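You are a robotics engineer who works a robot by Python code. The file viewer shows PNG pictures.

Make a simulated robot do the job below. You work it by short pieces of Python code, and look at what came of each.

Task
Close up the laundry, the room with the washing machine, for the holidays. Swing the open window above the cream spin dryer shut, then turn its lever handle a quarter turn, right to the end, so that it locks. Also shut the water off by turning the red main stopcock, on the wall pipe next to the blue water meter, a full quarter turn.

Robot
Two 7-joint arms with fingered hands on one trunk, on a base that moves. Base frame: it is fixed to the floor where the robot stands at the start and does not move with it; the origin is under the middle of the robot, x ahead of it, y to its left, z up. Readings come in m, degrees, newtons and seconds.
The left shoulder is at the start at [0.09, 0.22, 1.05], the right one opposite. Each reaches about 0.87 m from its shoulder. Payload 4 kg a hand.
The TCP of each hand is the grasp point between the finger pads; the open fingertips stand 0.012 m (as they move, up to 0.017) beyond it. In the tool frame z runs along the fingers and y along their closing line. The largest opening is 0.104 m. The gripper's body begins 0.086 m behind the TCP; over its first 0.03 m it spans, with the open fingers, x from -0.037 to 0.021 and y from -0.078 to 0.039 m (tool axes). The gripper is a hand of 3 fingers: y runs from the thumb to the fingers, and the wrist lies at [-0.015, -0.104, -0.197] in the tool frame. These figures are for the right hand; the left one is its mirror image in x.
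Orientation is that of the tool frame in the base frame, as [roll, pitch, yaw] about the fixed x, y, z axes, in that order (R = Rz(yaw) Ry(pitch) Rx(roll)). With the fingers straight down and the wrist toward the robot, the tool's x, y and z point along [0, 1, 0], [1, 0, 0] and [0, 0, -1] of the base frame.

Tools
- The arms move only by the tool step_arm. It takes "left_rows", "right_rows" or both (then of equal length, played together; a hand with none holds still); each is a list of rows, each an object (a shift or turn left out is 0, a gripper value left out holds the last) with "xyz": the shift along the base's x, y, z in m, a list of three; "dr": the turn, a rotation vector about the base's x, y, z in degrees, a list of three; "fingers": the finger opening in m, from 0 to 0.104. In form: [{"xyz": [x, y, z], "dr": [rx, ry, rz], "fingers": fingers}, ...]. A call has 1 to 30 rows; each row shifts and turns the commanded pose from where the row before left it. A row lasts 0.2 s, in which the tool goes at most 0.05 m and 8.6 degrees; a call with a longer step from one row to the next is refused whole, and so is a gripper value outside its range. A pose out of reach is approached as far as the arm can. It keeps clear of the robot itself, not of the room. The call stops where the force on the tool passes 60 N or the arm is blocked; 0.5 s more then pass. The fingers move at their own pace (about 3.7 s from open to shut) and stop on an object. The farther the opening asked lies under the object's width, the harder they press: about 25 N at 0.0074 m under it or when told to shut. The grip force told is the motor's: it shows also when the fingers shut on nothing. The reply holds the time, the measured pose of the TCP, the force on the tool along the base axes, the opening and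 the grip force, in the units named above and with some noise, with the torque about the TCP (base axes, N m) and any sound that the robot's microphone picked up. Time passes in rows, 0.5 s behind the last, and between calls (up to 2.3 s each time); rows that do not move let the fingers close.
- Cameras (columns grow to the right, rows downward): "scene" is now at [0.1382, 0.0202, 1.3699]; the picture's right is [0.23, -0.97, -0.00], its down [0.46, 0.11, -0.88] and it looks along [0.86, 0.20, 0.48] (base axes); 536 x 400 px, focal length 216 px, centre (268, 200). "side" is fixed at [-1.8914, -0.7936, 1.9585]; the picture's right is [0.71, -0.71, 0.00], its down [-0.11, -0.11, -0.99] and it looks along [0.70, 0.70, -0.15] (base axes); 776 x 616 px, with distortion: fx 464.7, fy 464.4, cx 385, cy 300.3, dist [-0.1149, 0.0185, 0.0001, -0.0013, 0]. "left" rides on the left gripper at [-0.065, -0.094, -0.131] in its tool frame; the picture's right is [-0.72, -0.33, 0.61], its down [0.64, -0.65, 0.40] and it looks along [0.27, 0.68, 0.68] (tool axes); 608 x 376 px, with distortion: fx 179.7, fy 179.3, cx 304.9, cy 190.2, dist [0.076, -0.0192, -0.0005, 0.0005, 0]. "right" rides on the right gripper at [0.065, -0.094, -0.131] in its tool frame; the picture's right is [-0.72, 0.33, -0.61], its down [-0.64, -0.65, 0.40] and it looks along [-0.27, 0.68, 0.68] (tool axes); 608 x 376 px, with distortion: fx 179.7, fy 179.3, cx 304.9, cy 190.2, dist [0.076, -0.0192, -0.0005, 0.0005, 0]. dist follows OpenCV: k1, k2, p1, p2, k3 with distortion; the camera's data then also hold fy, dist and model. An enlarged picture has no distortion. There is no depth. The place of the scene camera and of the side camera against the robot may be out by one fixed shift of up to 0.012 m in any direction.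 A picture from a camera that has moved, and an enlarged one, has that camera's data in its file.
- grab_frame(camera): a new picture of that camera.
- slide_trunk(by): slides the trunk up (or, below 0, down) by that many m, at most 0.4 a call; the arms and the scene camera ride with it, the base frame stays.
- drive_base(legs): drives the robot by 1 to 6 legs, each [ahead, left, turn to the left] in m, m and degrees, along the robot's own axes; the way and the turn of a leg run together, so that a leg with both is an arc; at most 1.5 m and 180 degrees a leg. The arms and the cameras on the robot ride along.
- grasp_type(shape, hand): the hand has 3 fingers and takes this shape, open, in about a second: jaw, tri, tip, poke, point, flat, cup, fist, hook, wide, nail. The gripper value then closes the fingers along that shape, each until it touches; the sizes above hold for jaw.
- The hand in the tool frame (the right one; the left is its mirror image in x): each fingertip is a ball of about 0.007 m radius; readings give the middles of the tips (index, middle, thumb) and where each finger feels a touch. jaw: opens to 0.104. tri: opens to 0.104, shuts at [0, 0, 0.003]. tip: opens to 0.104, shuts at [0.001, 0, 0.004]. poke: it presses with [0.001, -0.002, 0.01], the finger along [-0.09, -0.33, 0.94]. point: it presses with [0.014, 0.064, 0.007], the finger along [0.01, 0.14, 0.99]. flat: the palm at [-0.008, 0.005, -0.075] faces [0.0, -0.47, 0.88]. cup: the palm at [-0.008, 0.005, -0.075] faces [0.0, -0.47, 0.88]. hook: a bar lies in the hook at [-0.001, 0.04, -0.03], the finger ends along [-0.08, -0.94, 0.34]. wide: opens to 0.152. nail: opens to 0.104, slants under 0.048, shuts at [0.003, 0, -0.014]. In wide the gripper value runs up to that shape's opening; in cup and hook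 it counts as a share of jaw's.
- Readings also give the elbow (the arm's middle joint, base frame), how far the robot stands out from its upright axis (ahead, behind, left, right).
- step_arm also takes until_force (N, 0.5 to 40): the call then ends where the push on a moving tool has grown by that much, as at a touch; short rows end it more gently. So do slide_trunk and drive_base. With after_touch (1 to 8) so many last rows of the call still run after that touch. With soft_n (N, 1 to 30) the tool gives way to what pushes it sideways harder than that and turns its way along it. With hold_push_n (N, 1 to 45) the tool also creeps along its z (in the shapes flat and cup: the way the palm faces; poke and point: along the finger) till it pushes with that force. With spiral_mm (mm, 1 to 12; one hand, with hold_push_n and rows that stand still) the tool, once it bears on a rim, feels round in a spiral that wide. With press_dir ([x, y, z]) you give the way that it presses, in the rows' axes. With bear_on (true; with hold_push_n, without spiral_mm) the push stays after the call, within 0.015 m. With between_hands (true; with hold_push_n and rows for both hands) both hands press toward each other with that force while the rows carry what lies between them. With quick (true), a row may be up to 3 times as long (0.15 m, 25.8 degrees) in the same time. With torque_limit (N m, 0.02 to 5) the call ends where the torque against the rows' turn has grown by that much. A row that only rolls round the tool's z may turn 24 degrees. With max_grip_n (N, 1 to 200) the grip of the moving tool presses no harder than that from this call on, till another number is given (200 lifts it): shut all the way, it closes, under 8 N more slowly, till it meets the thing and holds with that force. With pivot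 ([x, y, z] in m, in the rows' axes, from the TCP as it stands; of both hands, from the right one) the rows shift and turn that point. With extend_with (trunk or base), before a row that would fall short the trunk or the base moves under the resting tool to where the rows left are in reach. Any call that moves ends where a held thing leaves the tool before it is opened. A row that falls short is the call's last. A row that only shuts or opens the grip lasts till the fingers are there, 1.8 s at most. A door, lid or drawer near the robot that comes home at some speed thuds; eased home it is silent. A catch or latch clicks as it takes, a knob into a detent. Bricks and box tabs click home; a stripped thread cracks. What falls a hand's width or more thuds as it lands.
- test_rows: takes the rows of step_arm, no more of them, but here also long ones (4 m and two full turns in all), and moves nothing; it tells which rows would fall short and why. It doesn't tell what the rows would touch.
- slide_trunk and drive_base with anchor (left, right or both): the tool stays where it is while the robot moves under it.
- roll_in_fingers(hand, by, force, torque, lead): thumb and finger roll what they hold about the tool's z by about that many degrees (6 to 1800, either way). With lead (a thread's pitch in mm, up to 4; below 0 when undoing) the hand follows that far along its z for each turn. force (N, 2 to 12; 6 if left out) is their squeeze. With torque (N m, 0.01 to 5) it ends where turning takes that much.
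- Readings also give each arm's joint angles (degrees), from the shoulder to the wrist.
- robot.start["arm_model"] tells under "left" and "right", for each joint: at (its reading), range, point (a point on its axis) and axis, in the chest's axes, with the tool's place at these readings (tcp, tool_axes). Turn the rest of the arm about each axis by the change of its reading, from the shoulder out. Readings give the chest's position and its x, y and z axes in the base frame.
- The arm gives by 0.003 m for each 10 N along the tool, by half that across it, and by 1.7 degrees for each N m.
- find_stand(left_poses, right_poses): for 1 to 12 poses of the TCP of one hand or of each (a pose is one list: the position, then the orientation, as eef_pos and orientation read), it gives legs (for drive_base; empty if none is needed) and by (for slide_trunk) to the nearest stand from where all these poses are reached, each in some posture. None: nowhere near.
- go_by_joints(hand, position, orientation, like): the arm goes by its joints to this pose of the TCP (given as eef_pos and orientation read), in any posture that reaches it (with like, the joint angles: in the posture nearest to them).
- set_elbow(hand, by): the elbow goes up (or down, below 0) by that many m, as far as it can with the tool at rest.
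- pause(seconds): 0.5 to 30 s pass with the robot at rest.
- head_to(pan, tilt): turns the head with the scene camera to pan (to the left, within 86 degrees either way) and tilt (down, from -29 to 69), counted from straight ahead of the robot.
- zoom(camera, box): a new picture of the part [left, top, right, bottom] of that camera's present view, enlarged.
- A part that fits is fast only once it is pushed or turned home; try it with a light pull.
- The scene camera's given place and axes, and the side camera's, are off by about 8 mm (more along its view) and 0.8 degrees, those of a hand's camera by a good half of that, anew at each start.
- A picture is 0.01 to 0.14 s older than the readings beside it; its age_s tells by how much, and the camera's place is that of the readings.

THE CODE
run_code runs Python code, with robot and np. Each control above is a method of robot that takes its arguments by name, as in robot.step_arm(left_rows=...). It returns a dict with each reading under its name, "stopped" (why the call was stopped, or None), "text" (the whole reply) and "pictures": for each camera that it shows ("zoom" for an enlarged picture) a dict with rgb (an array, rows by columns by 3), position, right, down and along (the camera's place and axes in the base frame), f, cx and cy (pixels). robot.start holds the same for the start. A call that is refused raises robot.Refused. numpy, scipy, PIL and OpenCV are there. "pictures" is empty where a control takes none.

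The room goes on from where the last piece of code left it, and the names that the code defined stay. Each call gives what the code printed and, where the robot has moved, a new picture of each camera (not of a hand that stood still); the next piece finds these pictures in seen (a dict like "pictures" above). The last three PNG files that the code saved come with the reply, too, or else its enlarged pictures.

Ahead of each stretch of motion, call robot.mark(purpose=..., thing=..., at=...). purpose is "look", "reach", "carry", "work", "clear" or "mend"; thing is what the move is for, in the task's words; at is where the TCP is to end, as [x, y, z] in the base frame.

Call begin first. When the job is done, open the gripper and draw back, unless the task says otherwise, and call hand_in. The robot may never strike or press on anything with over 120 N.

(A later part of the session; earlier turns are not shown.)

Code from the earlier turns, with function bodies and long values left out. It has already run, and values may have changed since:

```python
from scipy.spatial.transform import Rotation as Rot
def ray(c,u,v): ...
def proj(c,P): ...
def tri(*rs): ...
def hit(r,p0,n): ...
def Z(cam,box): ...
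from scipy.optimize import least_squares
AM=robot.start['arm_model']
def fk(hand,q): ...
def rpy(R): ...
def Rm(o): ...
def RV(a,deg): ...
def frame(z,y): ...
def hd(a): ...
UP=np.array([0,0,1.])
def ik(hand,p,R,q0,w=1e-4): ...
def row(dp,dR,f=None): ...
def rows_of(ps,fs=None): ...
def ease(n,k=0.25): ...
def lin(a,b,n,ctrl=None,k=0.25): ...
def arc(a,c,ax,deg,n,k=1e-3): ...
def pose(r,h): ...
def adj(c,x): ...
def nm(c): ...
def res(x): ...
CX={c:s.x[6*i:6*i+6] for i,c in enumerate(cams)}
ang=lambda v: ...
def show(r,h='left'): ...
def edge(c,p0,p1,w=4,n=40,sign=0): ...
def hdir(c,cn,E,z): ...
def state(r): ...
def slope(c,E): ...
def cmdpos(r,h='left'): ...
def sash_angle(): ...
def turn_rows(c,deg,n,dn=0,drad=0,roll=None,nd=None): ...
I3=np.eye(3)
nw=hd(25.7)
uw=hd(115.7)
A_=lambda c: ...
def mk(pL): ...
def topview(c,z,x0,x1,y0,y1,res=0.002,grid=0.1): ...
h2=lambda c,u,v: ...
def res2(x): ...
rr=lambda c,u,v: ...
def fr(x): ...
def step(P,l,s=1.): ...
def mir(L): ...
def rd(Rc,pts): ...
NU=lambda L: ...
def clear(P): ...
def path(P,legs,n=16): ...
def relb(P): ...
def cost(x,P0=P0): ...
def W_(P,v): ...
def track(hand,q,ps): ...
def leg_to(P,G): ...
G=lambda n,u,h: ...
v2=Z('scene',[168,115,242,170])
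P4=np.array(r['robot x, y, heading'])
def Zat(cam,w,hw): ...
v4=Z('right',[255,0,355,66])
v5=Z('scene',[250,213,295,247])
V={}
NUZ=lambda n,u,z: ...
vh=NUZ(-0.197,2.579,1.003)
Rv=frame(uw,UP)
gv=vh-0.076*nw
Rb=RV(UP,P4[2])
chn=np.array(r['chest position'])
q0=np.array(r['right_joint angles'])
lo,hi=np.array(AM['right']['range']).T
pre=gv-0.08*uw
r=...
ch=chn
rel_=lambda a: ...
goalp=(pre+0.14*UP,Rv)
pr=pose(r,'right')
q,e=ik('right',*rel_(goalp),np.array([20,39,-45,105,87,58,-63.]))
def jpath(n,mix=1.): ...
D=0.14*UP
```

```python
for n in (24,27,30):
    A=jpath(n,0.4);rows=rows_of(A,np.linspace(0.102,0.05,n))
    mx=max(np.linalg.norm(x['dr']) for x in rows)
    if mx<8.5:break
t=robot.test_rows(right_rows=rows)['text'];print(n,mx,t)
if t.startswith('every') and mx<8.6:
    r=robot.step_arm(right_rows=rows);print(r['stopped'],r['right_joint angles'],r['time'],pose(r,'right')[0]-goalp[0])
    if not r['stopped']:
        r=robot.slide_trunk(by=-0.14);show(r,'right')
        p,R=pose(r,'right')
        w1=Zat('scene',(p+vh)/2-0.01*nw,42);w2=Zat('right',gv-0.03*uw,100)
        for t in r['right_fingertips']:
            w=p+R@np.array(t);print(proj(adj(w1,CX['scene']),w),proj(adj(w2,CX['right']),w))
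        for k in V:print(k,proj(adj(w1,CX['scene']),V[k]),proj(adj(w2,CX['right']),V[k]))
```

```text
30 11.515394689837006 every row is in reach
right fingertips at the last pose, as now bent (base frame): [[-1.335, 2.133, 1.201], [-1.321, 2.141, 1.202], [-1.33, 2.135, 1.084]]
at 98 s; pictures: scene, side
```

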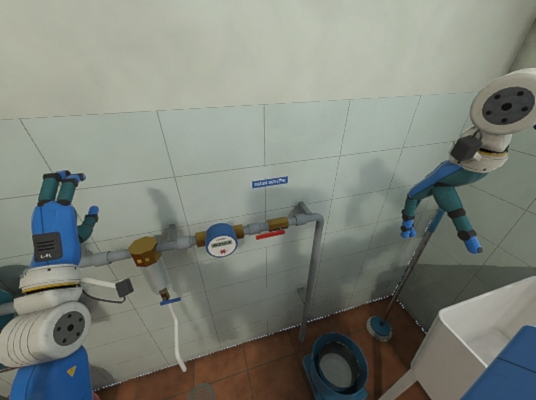

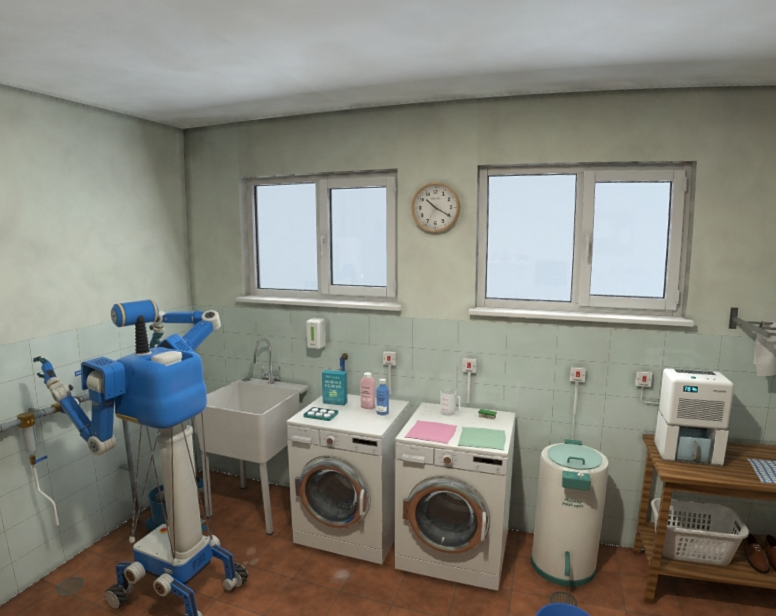

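```python
def bpath(n,mp,mr):
    J=jpath(n,mp);L=lin(pr,goalp,n,k=0.15)
    return [(j[0],Rot.from_rotvec(mr*Rot.from_matrix(j[1]@l[1].T).as_rotvec()).as_matrix()@l[1]) for j,l in zip(J,L)]
for mr in (0.2,0.35,0.5,0.65,0.8):
  for mp in (0,0.4):
    A=bpath(14,mp,mr);tot=sum(np.linalg.norm(x['dr']) for x in rows_of(A))
    print(mr,mp,round(tot),[robot.test_rows(right_rows=rows_of(A+arc((gv+D,Rv),vh+D,uw,sg*100,12)))['text'].split('\n')[0][:60] for sg in (-1,1)])
```

```text
0.2 0 144 ['right hand would fall short: row 8, 9, 10, 11, 12, 13, 14, 1', 'right hand would fall short: row 8, 9, 10, 11, 12, 13, 14, 1']
0.2 0.4 144 ['right hand would fall short: row 8, 9, 10, 11, 12, 13, 14, 1', 'right hand would fall short: row 8, 9, 10, 11, 12, 13, 14, 1']
0.35 0 194 ['right hand would fall short: row 8, 9, 10, 11, 12, 13, 14, 1', 'right hand would fall short: row 8, 9, 10, 11, 12, 13, 14, 1']
0.35 0.4 194 ['right hand would fall short: row 8, 9, 10, 11, 12, 13, 14, 1', 'right hand would fall short: row 8, 9, 10, 11, 12, 13, 14, 1']
0.5 0 273 ['right hand would fall short: row 8, 9, 10, 11, 12, 13, 14, 1', 'right hand would fall short: row 8, 9, 10, 11, 12, 13, 14, 1']
0.5 0.4 273 ['right hand would fall short: row 8, 9, 10, 11, 12, 13, 14, 1', 'right hand would fall short: row 8, 9, 10, 11, 12, 13, 14, 1']
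0.65 0 279 ['every row is in reach', 'every row is in reach']
0.65 0.4 279 ['every row is in reach', 'every row is in reach']
0.8 0 275 ['every row is in reach', 'every row is in reach']
0.8 0.4 275 ['every row is in reach', 'every row is in reach']
at 98 s; pictures: scene, side
```

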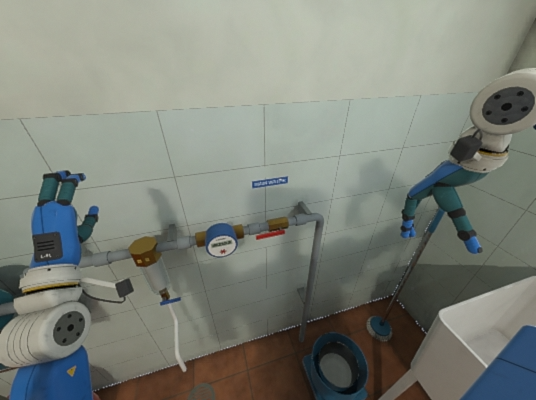

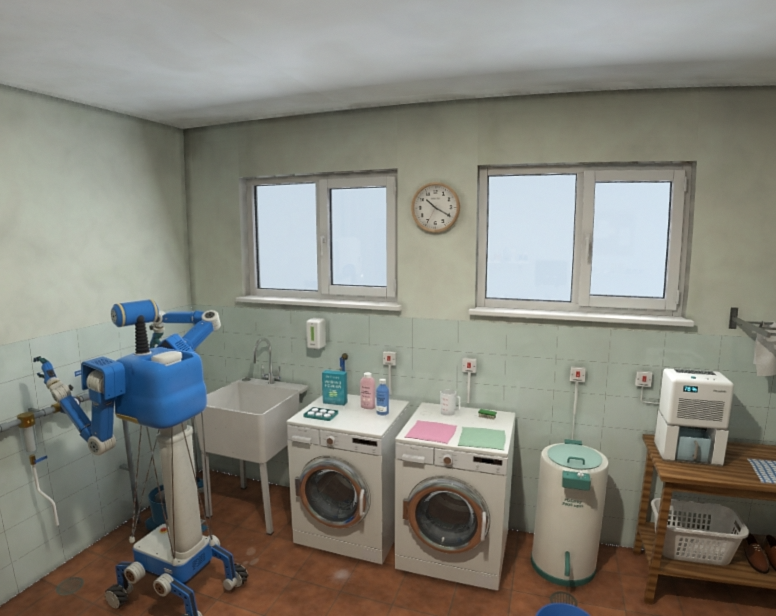

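```python
robot.mark(purpose='reach',thing='red main stopcock',at=[float(x) for x in pre])
r=robot.go_by_joints(hand='right',position=[float(x) for x in pre+0.14*UP],orientation=[float(x) for x in rpy(Rv)],like=[21,38,-45,105,-93,-58,117]);print(r['stopped'],r['right_joint angles'],r['time'])
if not r['stopped']:
    r=robot.slide_trunk(by=-0.14);show(r,'right')
    p,R=pose(r,'right')
    w1=Zat('scene',(p+vh)/2-0.01*nw,42);w2=Zat('right',gv-0.03*uw,100)
    for t in r['right_fingertips']:
        w=p+R@np.array(t);print(proj(adj(w1,CX['scene']),w),proj(adj(w2,CX['right']),w))
    for k in V:print(k,proj(adj(w1,CX['scene']),V[k]),proj(adj(w2,CX['right']),V[k]))
```

```text
Traceback (most recent call last):
  File "code62", line 3, in <module>
    r=robot.go_by_joints(hand='right',position=[float(x) for x in pre+0.14*UP],orientation=[float(x) for x in rpy(Rv)],like=[21,38,-45,105,-93,-58,117]);print(r['stopped'],r['right_joint angles'],r['time'])
Refused: it found no way there; nothing moved
at 98 s; pictures: scene, side
```

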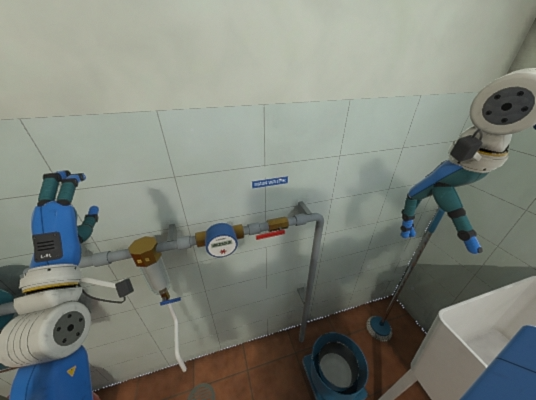

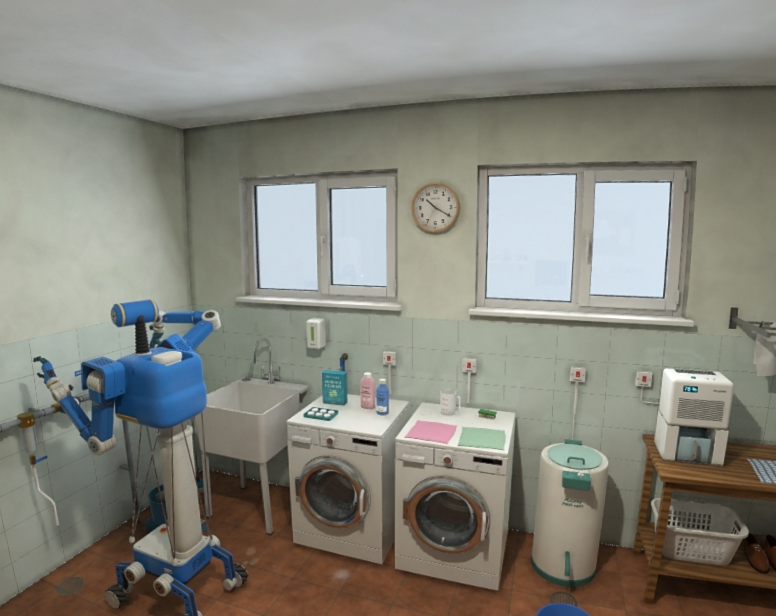

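```python
A=jpath(30,0.3);rows=rows_of(A,np.linspace(0.102,0.05,30))
t=robot.test_rows(right_rows=rows)['text'];print(t)
if t.startswith('every'):
    r=robot.step_arm(right_rows=rows,quick=True);print(r['stopped'],r['right_joint angles'],r['time'],pose(r,'right')[0]-goalp[0])
    if not r['stopped'] and np.linalg.norm(pose(r,'right')[0]-goalp[0])<0.02:
        r=robot.slide_trunk(by=-0.14);show(r,'right')
        p,R=pose(r,'right')
        w1=Zat('scene',(p+vh)/2-0.01*nw,42);w2=Zat('right',gv-0.03*uw,100)
        for t in r['right_fingertips']:
            w=p+R@np.array(t);print(proj(adj(w1,CX['scene']),w),proj(adj(w2,CX['right']),w))
        for k in V:print(k,proj(adj(w1,CX['scene']),V[k]),proj(adj(w2,CX['right']),V[k]))
```

```text
every row is in reach
right fingertips at the last pose, as now bent (base frame): [[-1.336, 2.133, 1.201], [-1.321, 2.142, 1.202], [-1.33, 2.135, 1.084]]
None [27.5, 44.5, -54.9, 105.8, 92.8, 67.2, -62.4] 104.3 [ 0.0007 -0.0022  0.0001]
time: 106.6
right_eef_pos: [-1.3297, 2.1319, 1.0035]
right_orientation: [89.7, -0.1, -154.2]
right_contact_force: [-0.6, 0.0, 0.2]
right_moment: [0.04, -0.01, 0.02]
right_finger_gap: 0.0499
right_finger_force: 0.1
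right_shape: jaw
right_fingertips: [[0.0068, 0.0327, 0.004], [-0.0112, 0.0317, 0.0046], [0.0007, -0.0326, 0.0034]]
right_joint angles: [27.7, 44.8, -55.1, 106.0, 93.1, 67.5, -62.6]
right_elbow: [-0.921, 1.889, 0.9522]
trunk travel left (down, up): [-0.57, 0.37]
robot x, y, heading: [-1.2072, 1.5106, 114.6]
stands out: [0.635, 0.348, 0.304, 0.496]
chest position: [-1.2073, 1.5065, 1.1533]
head pan, tilt: [-15.0, 33.0]
[222.2209 202.2188] [393.4502  69.8904]
[261.3294 196.6498] [428.1648 104.2949]
[236.5927 316.2987] [330.6251 251.5974]
fbl [164.6153 189.5949] [224.6847 196.1709]
fbr [366.2253 155.5   ] [424.2131 329.3344]
btl [160.8506 158.3944] [240.1483 165.8713]
btr [364.7507 123.0137] [430.2432 290.2263]
stem [329.7597 120.1282] [379.9765 298.8889]
body_bl [258.0046 148.5013] [292.2795 299.6798]
body_br [389.2017 127.0802] [413.4201 375.9013]
at 107 s; pictures: scene, right, left, side, 255_zoom.png, 257_zoom.png
```

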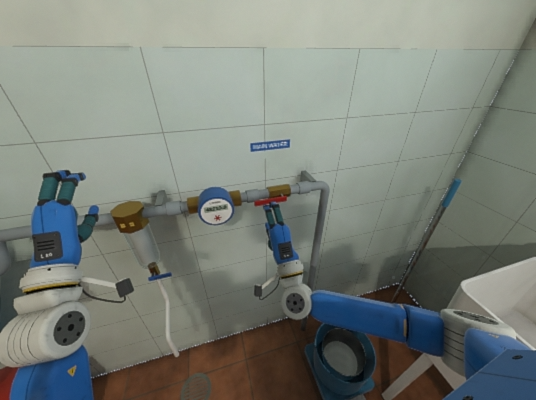

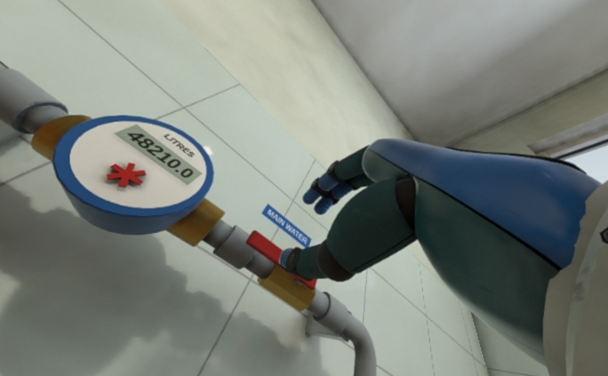

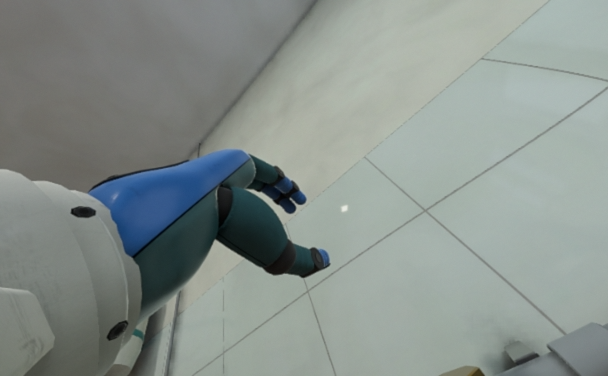

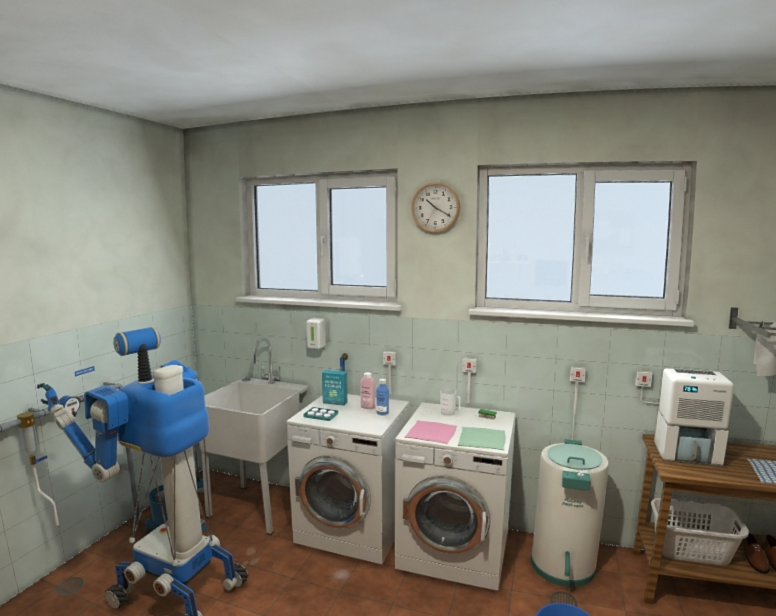

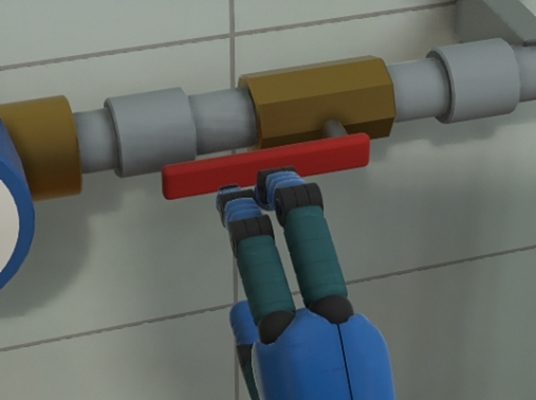

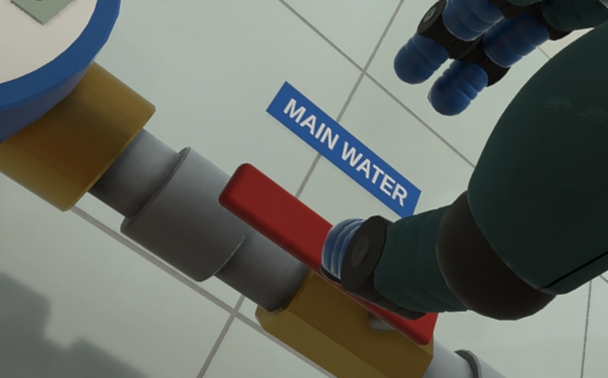

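```python
tp=[p+R@np.array(t) for t in r['right_fingertips']]
kn=[('right',w2,tp[0],414,62),('right',w2,tp[1],450,96),('right',w2,tp[2],346,251),('scene',w1,tp[2],245,315)]
O=[('right',w2,'ftl',246,162,1),('right',w2,'bbl',217,200,1),('right',w2,'fbr',430,345,2),('right',w2,'stem',379,317,2),('right',w2,'body_bl',283,312,6),
('scene',w1,'fbl',167,199,1),('scene',w1,'fbr',370,165,1),('scene',w1,'btl',162,166,1),('scene',w1,'btr',368,132,1),('scene',w1,'stem',334,131,1),
('scene',v5,'fbl',79,317,2),('scene',v5,'fbr',416,247,2),('scene',v5,'btl',72,266,2),('scene',v5,'btr',413,197,2),('scene',v5,'stem',354,181,2),
('right',v4,'fbl',108,66,2),('right',v4,'fbr',314,303,2),('right',v4,'btl',124,21,2),('right',v4,'btr',336,264,2),('right',v4,'stem',335,226,2),
('scene',v2,'fbl',217,245,3),('scene',v2,'fbr',324,230,3)]
O=[o for o in O if o[2]!='body_bl']
def pt(k,m):
    if k=='stem':return NUZ(m[6],m[7],(m[4]+m[5])/2)
    return NUZ(m[0] if k[2]=='l' else m[1],m[2] if k[0]=='f' else m[3],m[4] if k[1]=='b' else m[5])
def res3(x):
    X={'right':x[:6],'scene':CX['scene']+x[6:12]};m=x[12:]
    o=list(x[:3]/0.004)+list(x[3:6]/np.radians(.35))+list(x[6:9]/0.005)+list(x[9:12]/np.radians(.3))
    for cn,c,w,u,v,sg in [k+(0.8,) for k in kn]+[(cn,c,pt(k,m),u,v,sg) for cn,c,k,u,v,sg in O]:
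        c2=adj(c,X[cn]);o+=list((proj(c2,w)-[u,v])/(sg*np.hypot(1,0.001*c['f']/np.linalg.norm(w-c2['position']))))
    return np.array(o)
s=least_squares(res3,np.r_[np.zeros(12),-.29,-.185,2.575,2.582,.994,1.012,-.197,2.6],x_scale=.01,loss='soft_l1');m=s.x[12:]
print(s.cost,np.abs(s.fun).max(),s.x[:3],np.degrees(s.x[3:6]),s.x[6:9],np.degrees(s.x[9:12]));print(m)
CX['right']=s.x[:6];CX0=CX['scene'].copy();CX['scene']=CX0+s.x[6:12]
print('tcp',p@nw,p@uw,p[2]);c=cmdpos(r,'right');print(c@nw,c@uw,c[2])
```

```text
6.234044423464013 1.7423595997412697 [-0.0048  0.002   0.007 ] [ 0.0945 -0.1327 -0.1419] [-0.0025  0.0021  0.0048] [ 0.0795 -0.1469  0.0673]
[-0.2936 -0.1881  2.5727  2.5773  0.9919  1.0082 -0.1995  2.5969]
tcp -0.27364431281979956 2.4976425865326246 1.0035
-0.27190232652450297 2.4982882541234743 1.0027147035282333
at 107 s; pictures: scene, side
```

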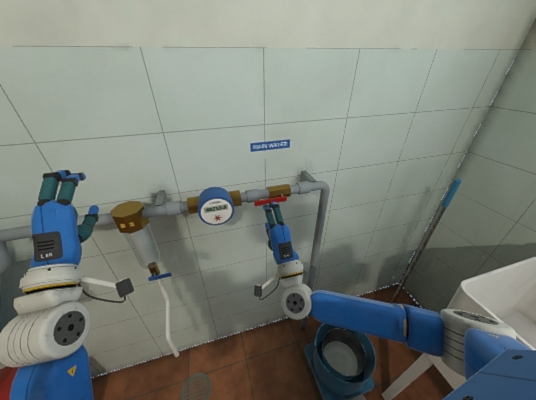

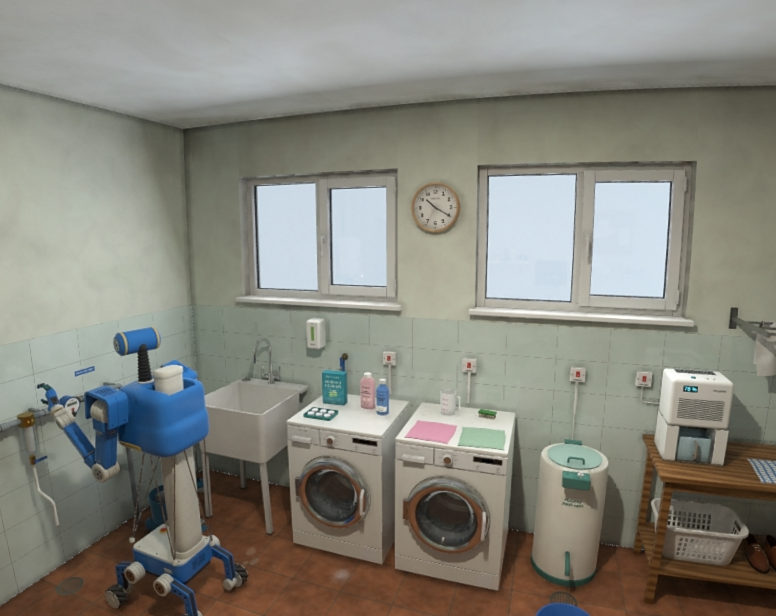

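```python
vh=NUZ(m[6],(m[2]+m[3])/2,(m[4]+m[5])/2);gv=vh-0.077*nw-0.0015*uw
robot.mark(purpose='reach',thing='red main stopcock',at=[float(x) for x in gv])
A=lin((p,R),(gv,Rv),6,k=0.3)
r=robot.step_arm(right_rows=rows_of(A,[0.048,0.045,0.042,0.039,0.036,0.032]))
def vstate(r):
    p,R=pose(r,'right');d=p-vh;F=np.array(r.get('right_mean force',r['right_contact_force']))
    th=np.degrees(np.arctan2(d[2],-d@nw));ro=np.degrees(np.arctan2(R[:,1]@nw,R[2,1]))
    er=RV(uw,th)@(-nw);et=np.cross(uw,er)
    print(f"pos ang {th:.1f} roll {ro:.1f} rad {d@er:.4f} depth {d@uw:.4f} | F tang {F@et:.1f} rad {F@er:.1f} n {F@uw:.1f} M {np.array(r['right_moment'])@uw:.2f} gap {r['right_finger_gap']} grip {r['right_finger_force']}",r['stopped'])
    print('   tips',r['right_fingertips'],'touch',r.get('right_touch'),r['right_joint angles'],r['text'].split('head pan')[1].split('\n')[1:])
vstate(r)
w1=Zat('scene',gv+0.02*nw,36);w2=Zat('right',gv+0.02*nw,100)
p,R=pose(r,'right')
for k in ('ftl','bbl','fbr'):print(k,proj(adj(w2,CX['right']),pt(k,m)))
```

```text
pos ang -0.8 roll -0.1 rad 0.0765 depth -0.0002 | F tang -0.4 rad -0.1 n -0.3 M -0.04 gap 0.0299 grip 0.1 None
   tips [[0.0066, 0.0231, 0.004], [-0.0106, 0.0229, 0.0043], [-0.0001, -0.0238, 0.0029]] touch None [35.8, 38.9, -54.8, 89.7, 93.5, 63.3, -55.3] []
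ftl [230.0008  97.0948]
bbl [199.3375 143.8959]
fbr [450.1085 334.9311]
at 109 s; pictures: scene, right, left, side, 263_zoom.png, 265_zoom.png
```

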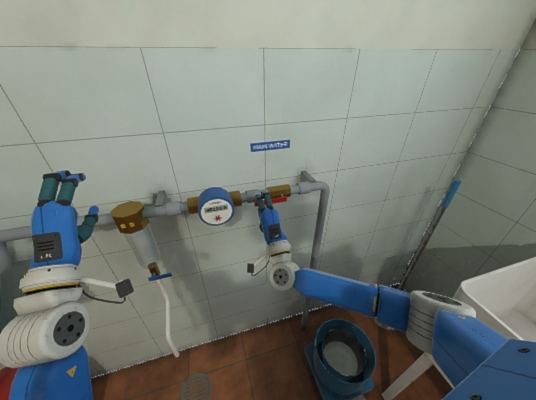

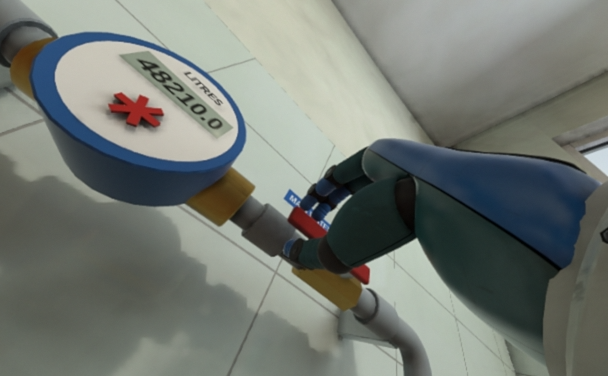

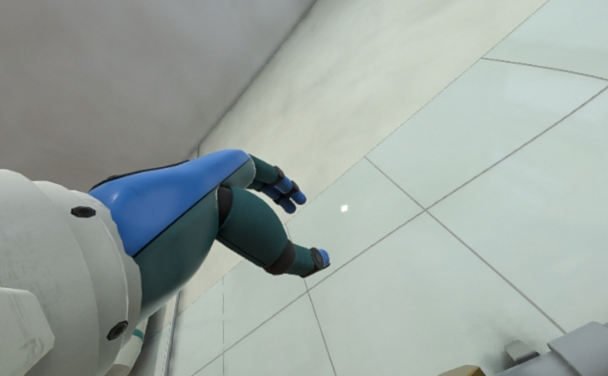

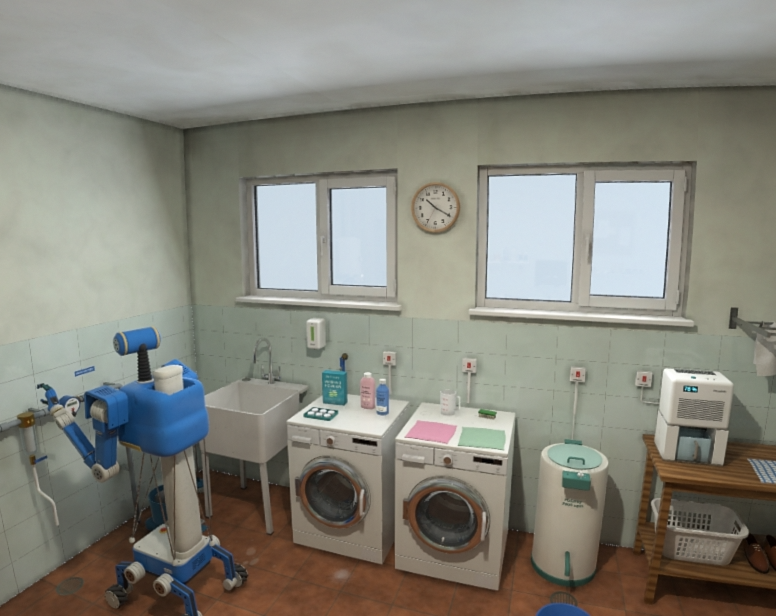

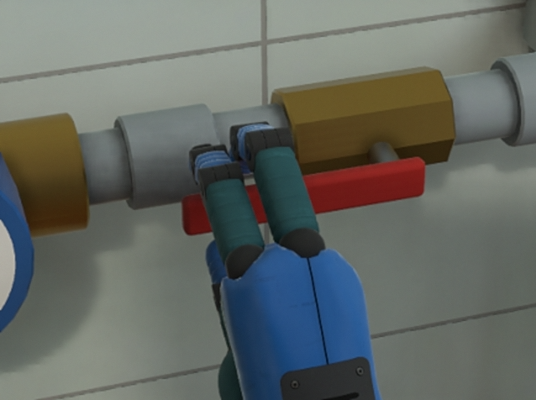

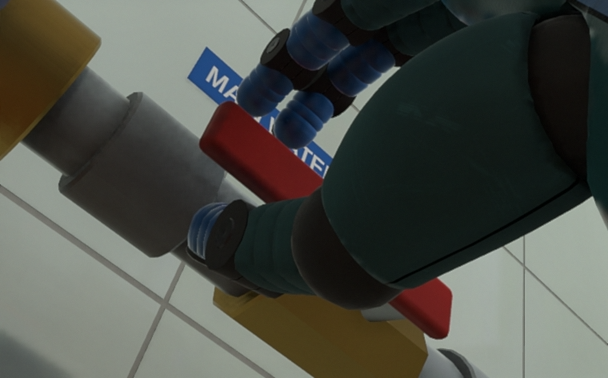

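```python
r=robot.step_arm(right_rows=[row(-0.001*uw+0.0005*UP,I3,0.024),{'fingers':0.0},{},{}]);vstate(r)
if r['right_finger_gap']>0.009 and r.get('right_touch') and all(t is not None for t in r['right_touch']):
    robot.mark(purpose='work',thing='red main stopcock (quarter turn to shut)',at=[float(x) for x in vh+0.077*UP])
    pv=pose(r,'right');A=arc(pv,vh,uw,12,6);A=[(a[0],RV(uw,i*1.0)@pv[1]) for i,a in enumerate(A)];cur=A[-1]
    r=robot.step_arm(right_rows=rows_of(A));vstate(r)
w1=Zat('scene',gv+0.02*nw,36);w2=Zat('right',gv+0.02*nw,100)
```

```text
pos ang -1.2 roll -0.3 rad 0.0772 depth 0.0001 | F tang 1.8 rad -0.1 n 1.1 M -0.11 gap 0.0116 grip 24.8 None
   tips [[0.0015, 0.0133, 0.0039], [-0.0122, 0.014, 0.0044], [-0.0009, -0.0128, 0.0027]] touch [[-0.0001, 0.0092, 0.004], [-0.0111, 0.0094, 0.0044], [-0.0012, -0.009, 0.0037]] [35.7, 39.1, -54.7, 89.9, 93.4, 63.3, -55.3] []
pos ang 11.5 roll 6.0 rad 0.0754 depth -0.0020 | F tang -3.0 rad -1.3 n -1.1 M 0.12 gap 0.0103 grip 25.0 None
   tips [[0.0027, 0.012, 0.0042], [-0.0112, 0.0119, 0.0036], [-0.0008, -0.0155, 0.0028]] touch [[0.0033, 0.0086, 0.0032], [-0.0111, 0.007, 0.0032], [-0.0004, -0.0097, 0.0034]] [35.2, 37.7, -52.2, 91.6, 95.9, 64.3, -54.5] []
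at 113 s; pictures: scene, right, side, 270_zoom.png, 272_zoom.png
```

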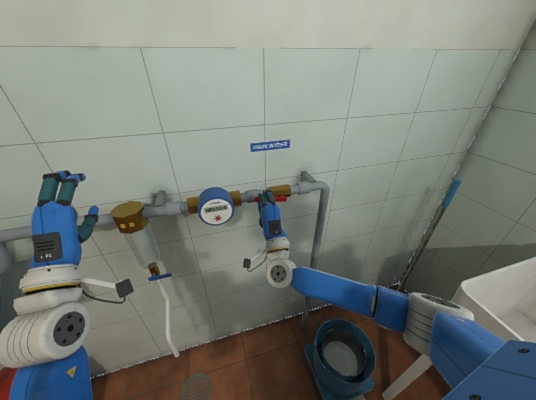

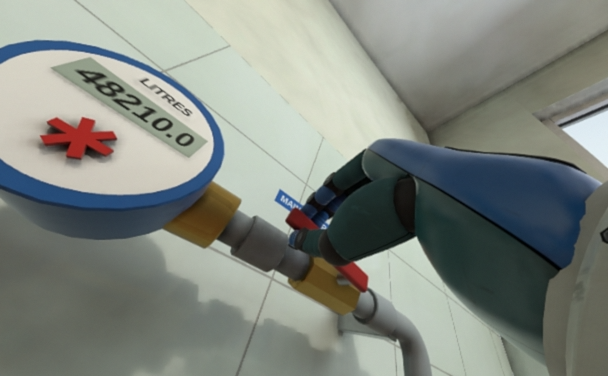

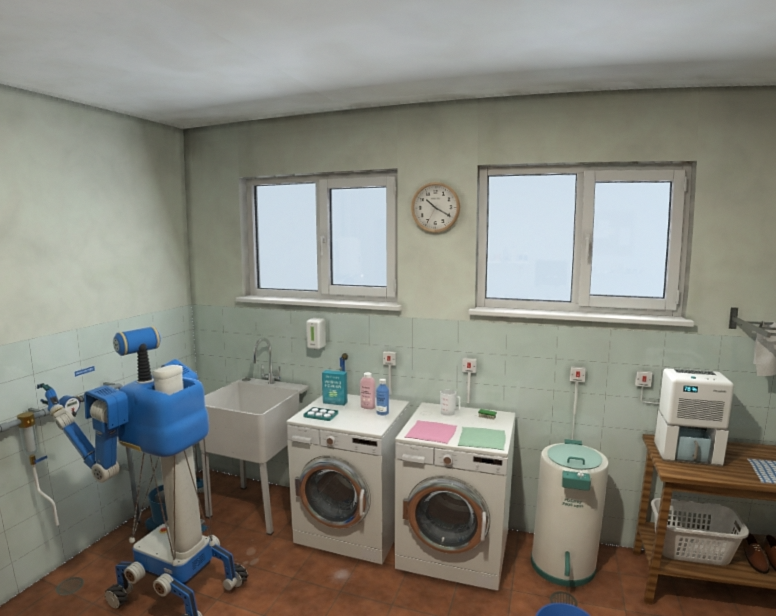

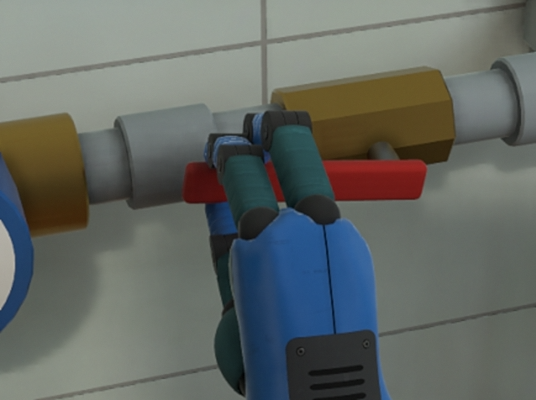

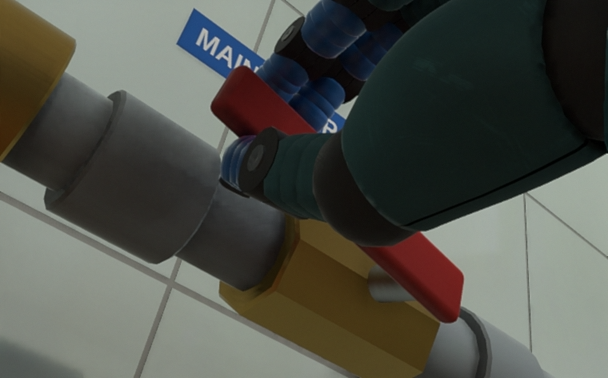

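```python
N=22;A=arc(cur,vh,uw,90,N)
A=[(a[0],RV(uw,min(86.5,i*90/N+min(4,i)))@cur[1]) for i,a in enumerate(A)]
t=robot.test_rows(right_rows=rows_of(A))['text'];print(t)
if t.startswith('every'):
    r=robot.step_arm(right_rows=rows_of(A),until_force=10);vstate(r)
    w1=Zat('scene',vh+0.04*UP,36);w2=Zat('right',vh+0.04*UP,100)
```

```text
every row is in reach
right fingertips at the last pose, as now bent (base frame): [[-1.272, 2.248, 1.08], [-1.272, 2.247, 1.066], [-1.296, 2.235, 1.078]]
pos ang 91.4 roll 92.5 rad 0.0783 depth -0.0002 | F tang -5.1 rad -0.9 n -1.3 M -0.06 gap 0.0111 grip 25.5 stopped in row 22 (right hand): the force on the tool changed by as much as was asked; the commanded pose now lies on the row's line, as far along as the tool got
   tips [[0.004, 0.0118, 0.0033], [-0.0118, 0.0119, 0.0031], [-0.0017, -0.0154, 0.0025]] touch [[0.0039, 0.0073, 0.0045], [-0.0121, 0.0073, 0.0025], [-0.0024, -0.0113, 0.0025]] [31.8, 17.6, -20.5, 105.2, 133.3, 78.8, -33.4] ["stopped in row 22 (right hand): the force on the tool changed by as much as was asked; the commanded pose now lies on the row's line, as far along as the tool got"]
at 118 s; pictures: scene, right, left, side, 277_zoom.png, 279_zoom.png
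```

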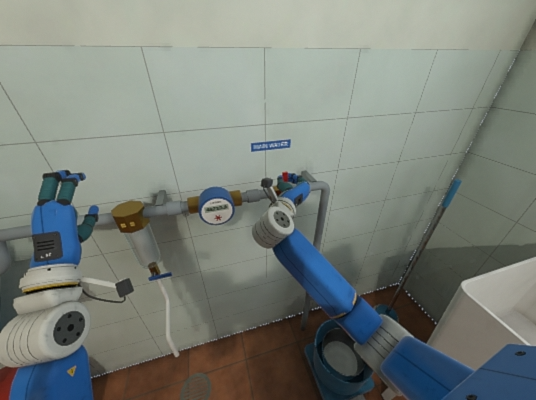

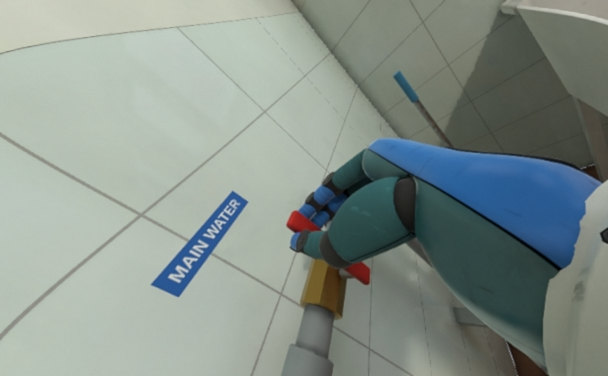

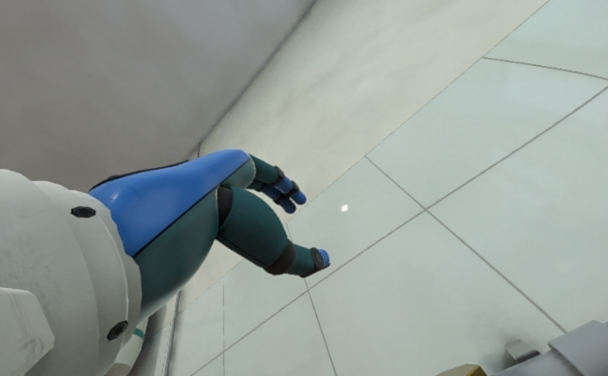

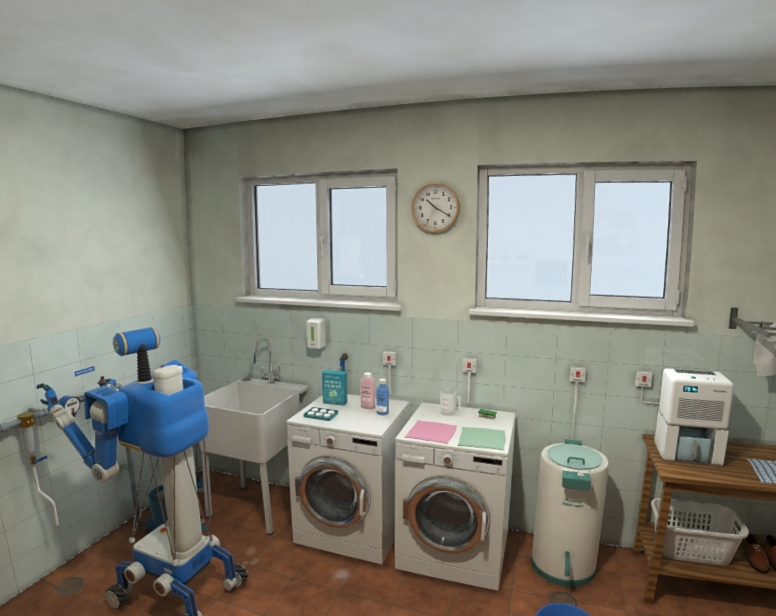

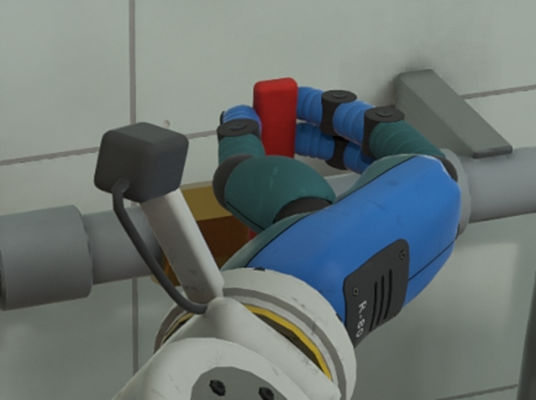

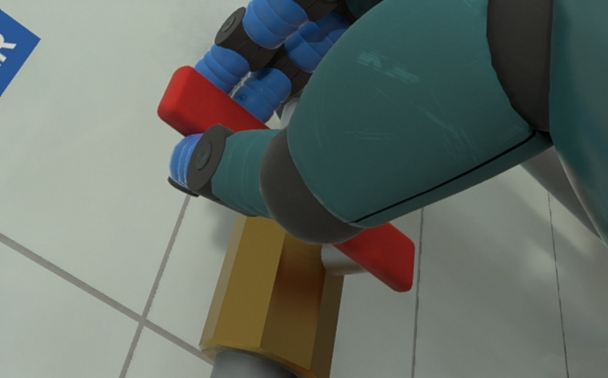

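```python
p,R=pose(r,'right');end=p-0.14*uw+0.09*nw-0.02*UP
A=lin((p,R),(end,R),9,ctrl=p-0.11*uw,k=0.3)
rows=[{'fingers':0.05}]+rows_of(A,np.linspace(0.055,0.095,9))
t=robot.test_rows(right_rows=rows)['text'];print(t)
if t.startswith('every'):
    robot.mark(purpose='clear',thing='red main stopcock',at=[float(x) for x in end])
    r=robot.step_arm(right_rows=rows);show(r,'right')
    w1=Zat('scene',vh+0.04*UP,36);w2=Zat('right',vh+0.04*UP,80)
    w3=Z('side',[555,205,645,275])
    for cn,c in (('scene',w1),('right',w2)):
        print([proj(adj(c,CX[cn]),vh+RV(uw,90)@(pt(k,m)-vh)).round(0).tolist() for k in ('ftl','fbl','ftr','fbr')])
```

```text
every row is in reach
right fingertips at the last pose, as now bent (base frame): [[-1.139, 2.155, 1.062], [-1.139, 2.155, 1.046], [-1.164, 2.143, 1.057]]
time: 121.8
right_eef_pos: [-1.1477, 2.148, 1.0603]
right_orientation: [-92.3, -87.5, 27.9]
right_contact_force: [0.0, -0.8, 0.4]
right_moment: [-0.01, 0.0, -0.02]
right_finger_gap: 0.096
right_finger_force: 0.1
right_shape: jaw
right_fingertips: [[0.0064, 0.0536, 0.0037], [-0.0112, 0.0553, 0.0043], [-0.0006, -0.0551, 0.0024]]
right_joint angles: [6.5, 28.5, -12.6, 134.0, 139.0, 78.3, -36.8]
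right_elbow: [-0.9281, 1.7847, 0.8745]
right joints allow a turn about the tool's z of: [60.0, -210.0]
trunk travel left (down, up): [-0.569, 0.371]
robot x, y, heading: [-1.2072, 1.5105, 114.6]
stands out: [0.592, 0.348, 0.304, 0.442]
chest position: [-1.2069, 1.5071, 1.1535]
head pan, tilt: [-15.0, 33.0]
[[301.0, 86.0], [262.0, 91.0], [290.0, 307.0], [254.0, 313.0]]
[[146.0, 157.0], [94.0, 232.0], [473.0, 300.0], [446.0, 371.0]]
at 122 s; pictures: scene, right, left, side, 284_zoom.png, 286_zoom.png, 287_zoom.png
```

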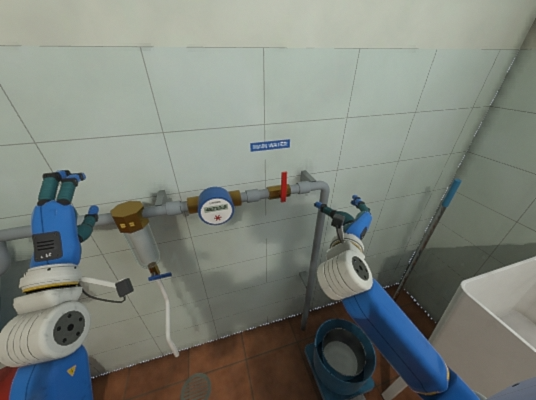

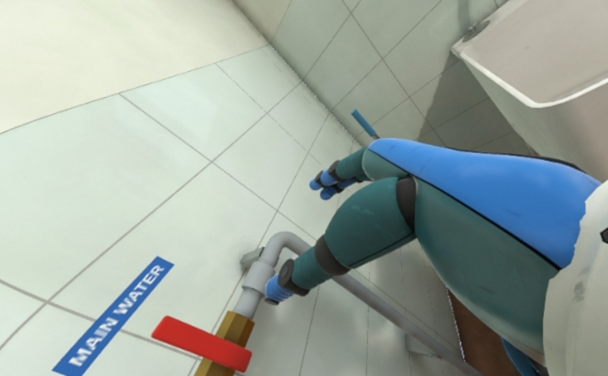

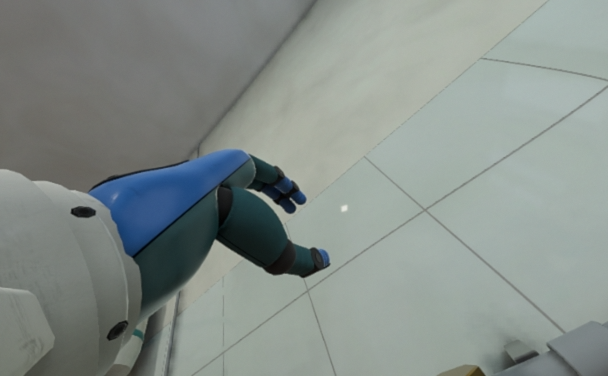

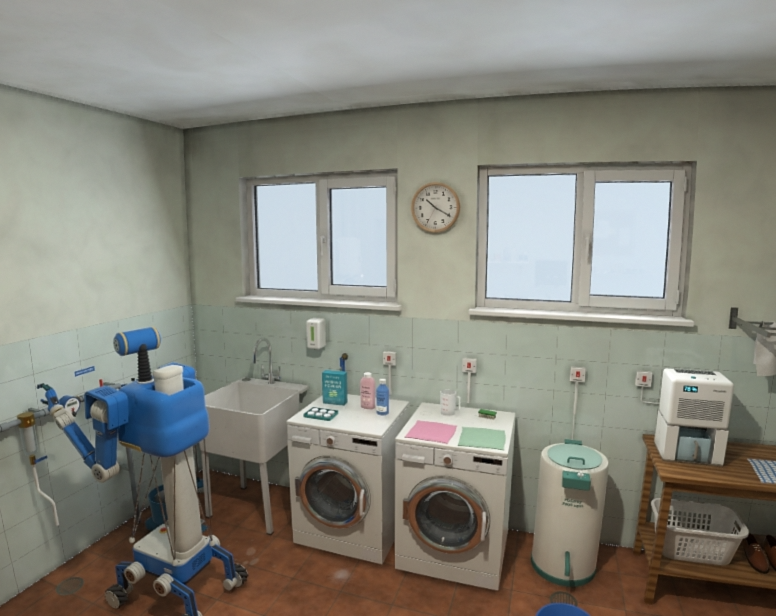

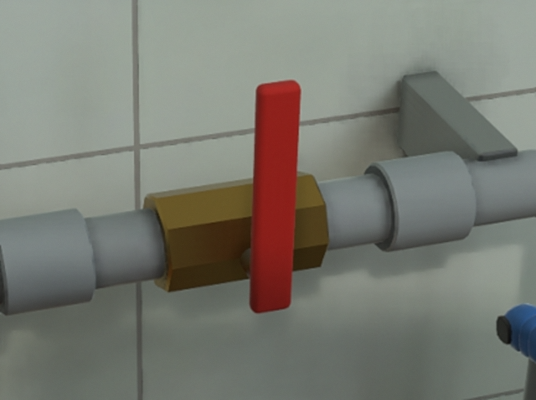

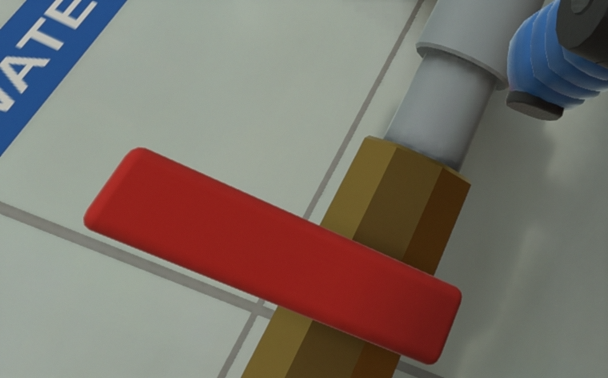

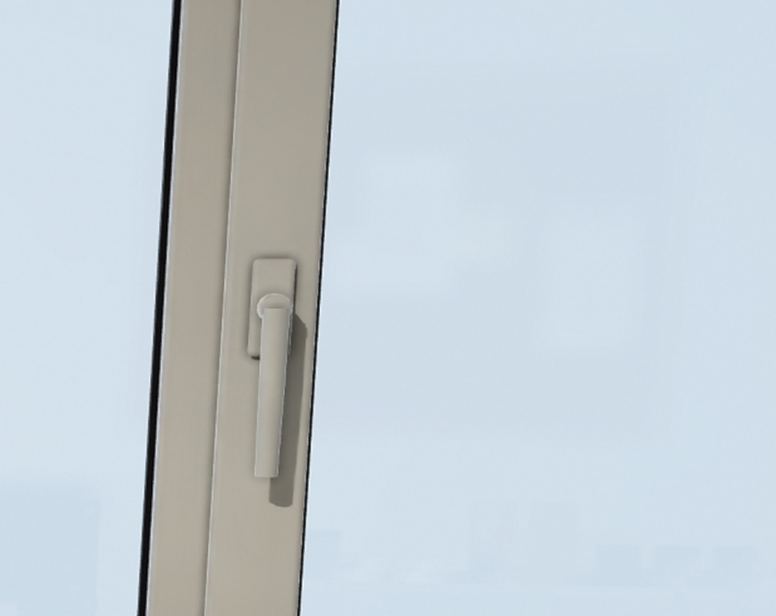

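```python
def vang(c,cn,E):
    W=np.array([hit(ray(adj(c,CX[cn]),*e),vh,uw) for e in E]);W2=np.c_[-(W@nw),W[:,2]];v=np.linalg.svd(W2-W2.mean(0))[2][0];v*=np.sign(v[1]);return np.degrees(np.arctan2(v[1],v[0]))
def red(c):
    d=dict(c);g=c['rgb'].astype(float);d['rgb']=np.repeat((g[...,0]-1.6*g[...,1])[...,None],3,2);return d
print(vang(w1,'scene',edge(red(w1),(256,100),(250,300))),vang(w1,'scene',edge(red(w1),(301,100),(291,300))))
print(vang(w2,'right',edge(red(w2),(155,152),(445,282))),vang(w2,'right',edge(red(w2),(100,234),(415,361))))
```

```text
89.81322288962926 89.9185665569858
90.33218642645451 90.1160584640025
at 122 s; pictures: none, as the robot has not moved
```

Request:
hand_in()

```text
Handed in.
```

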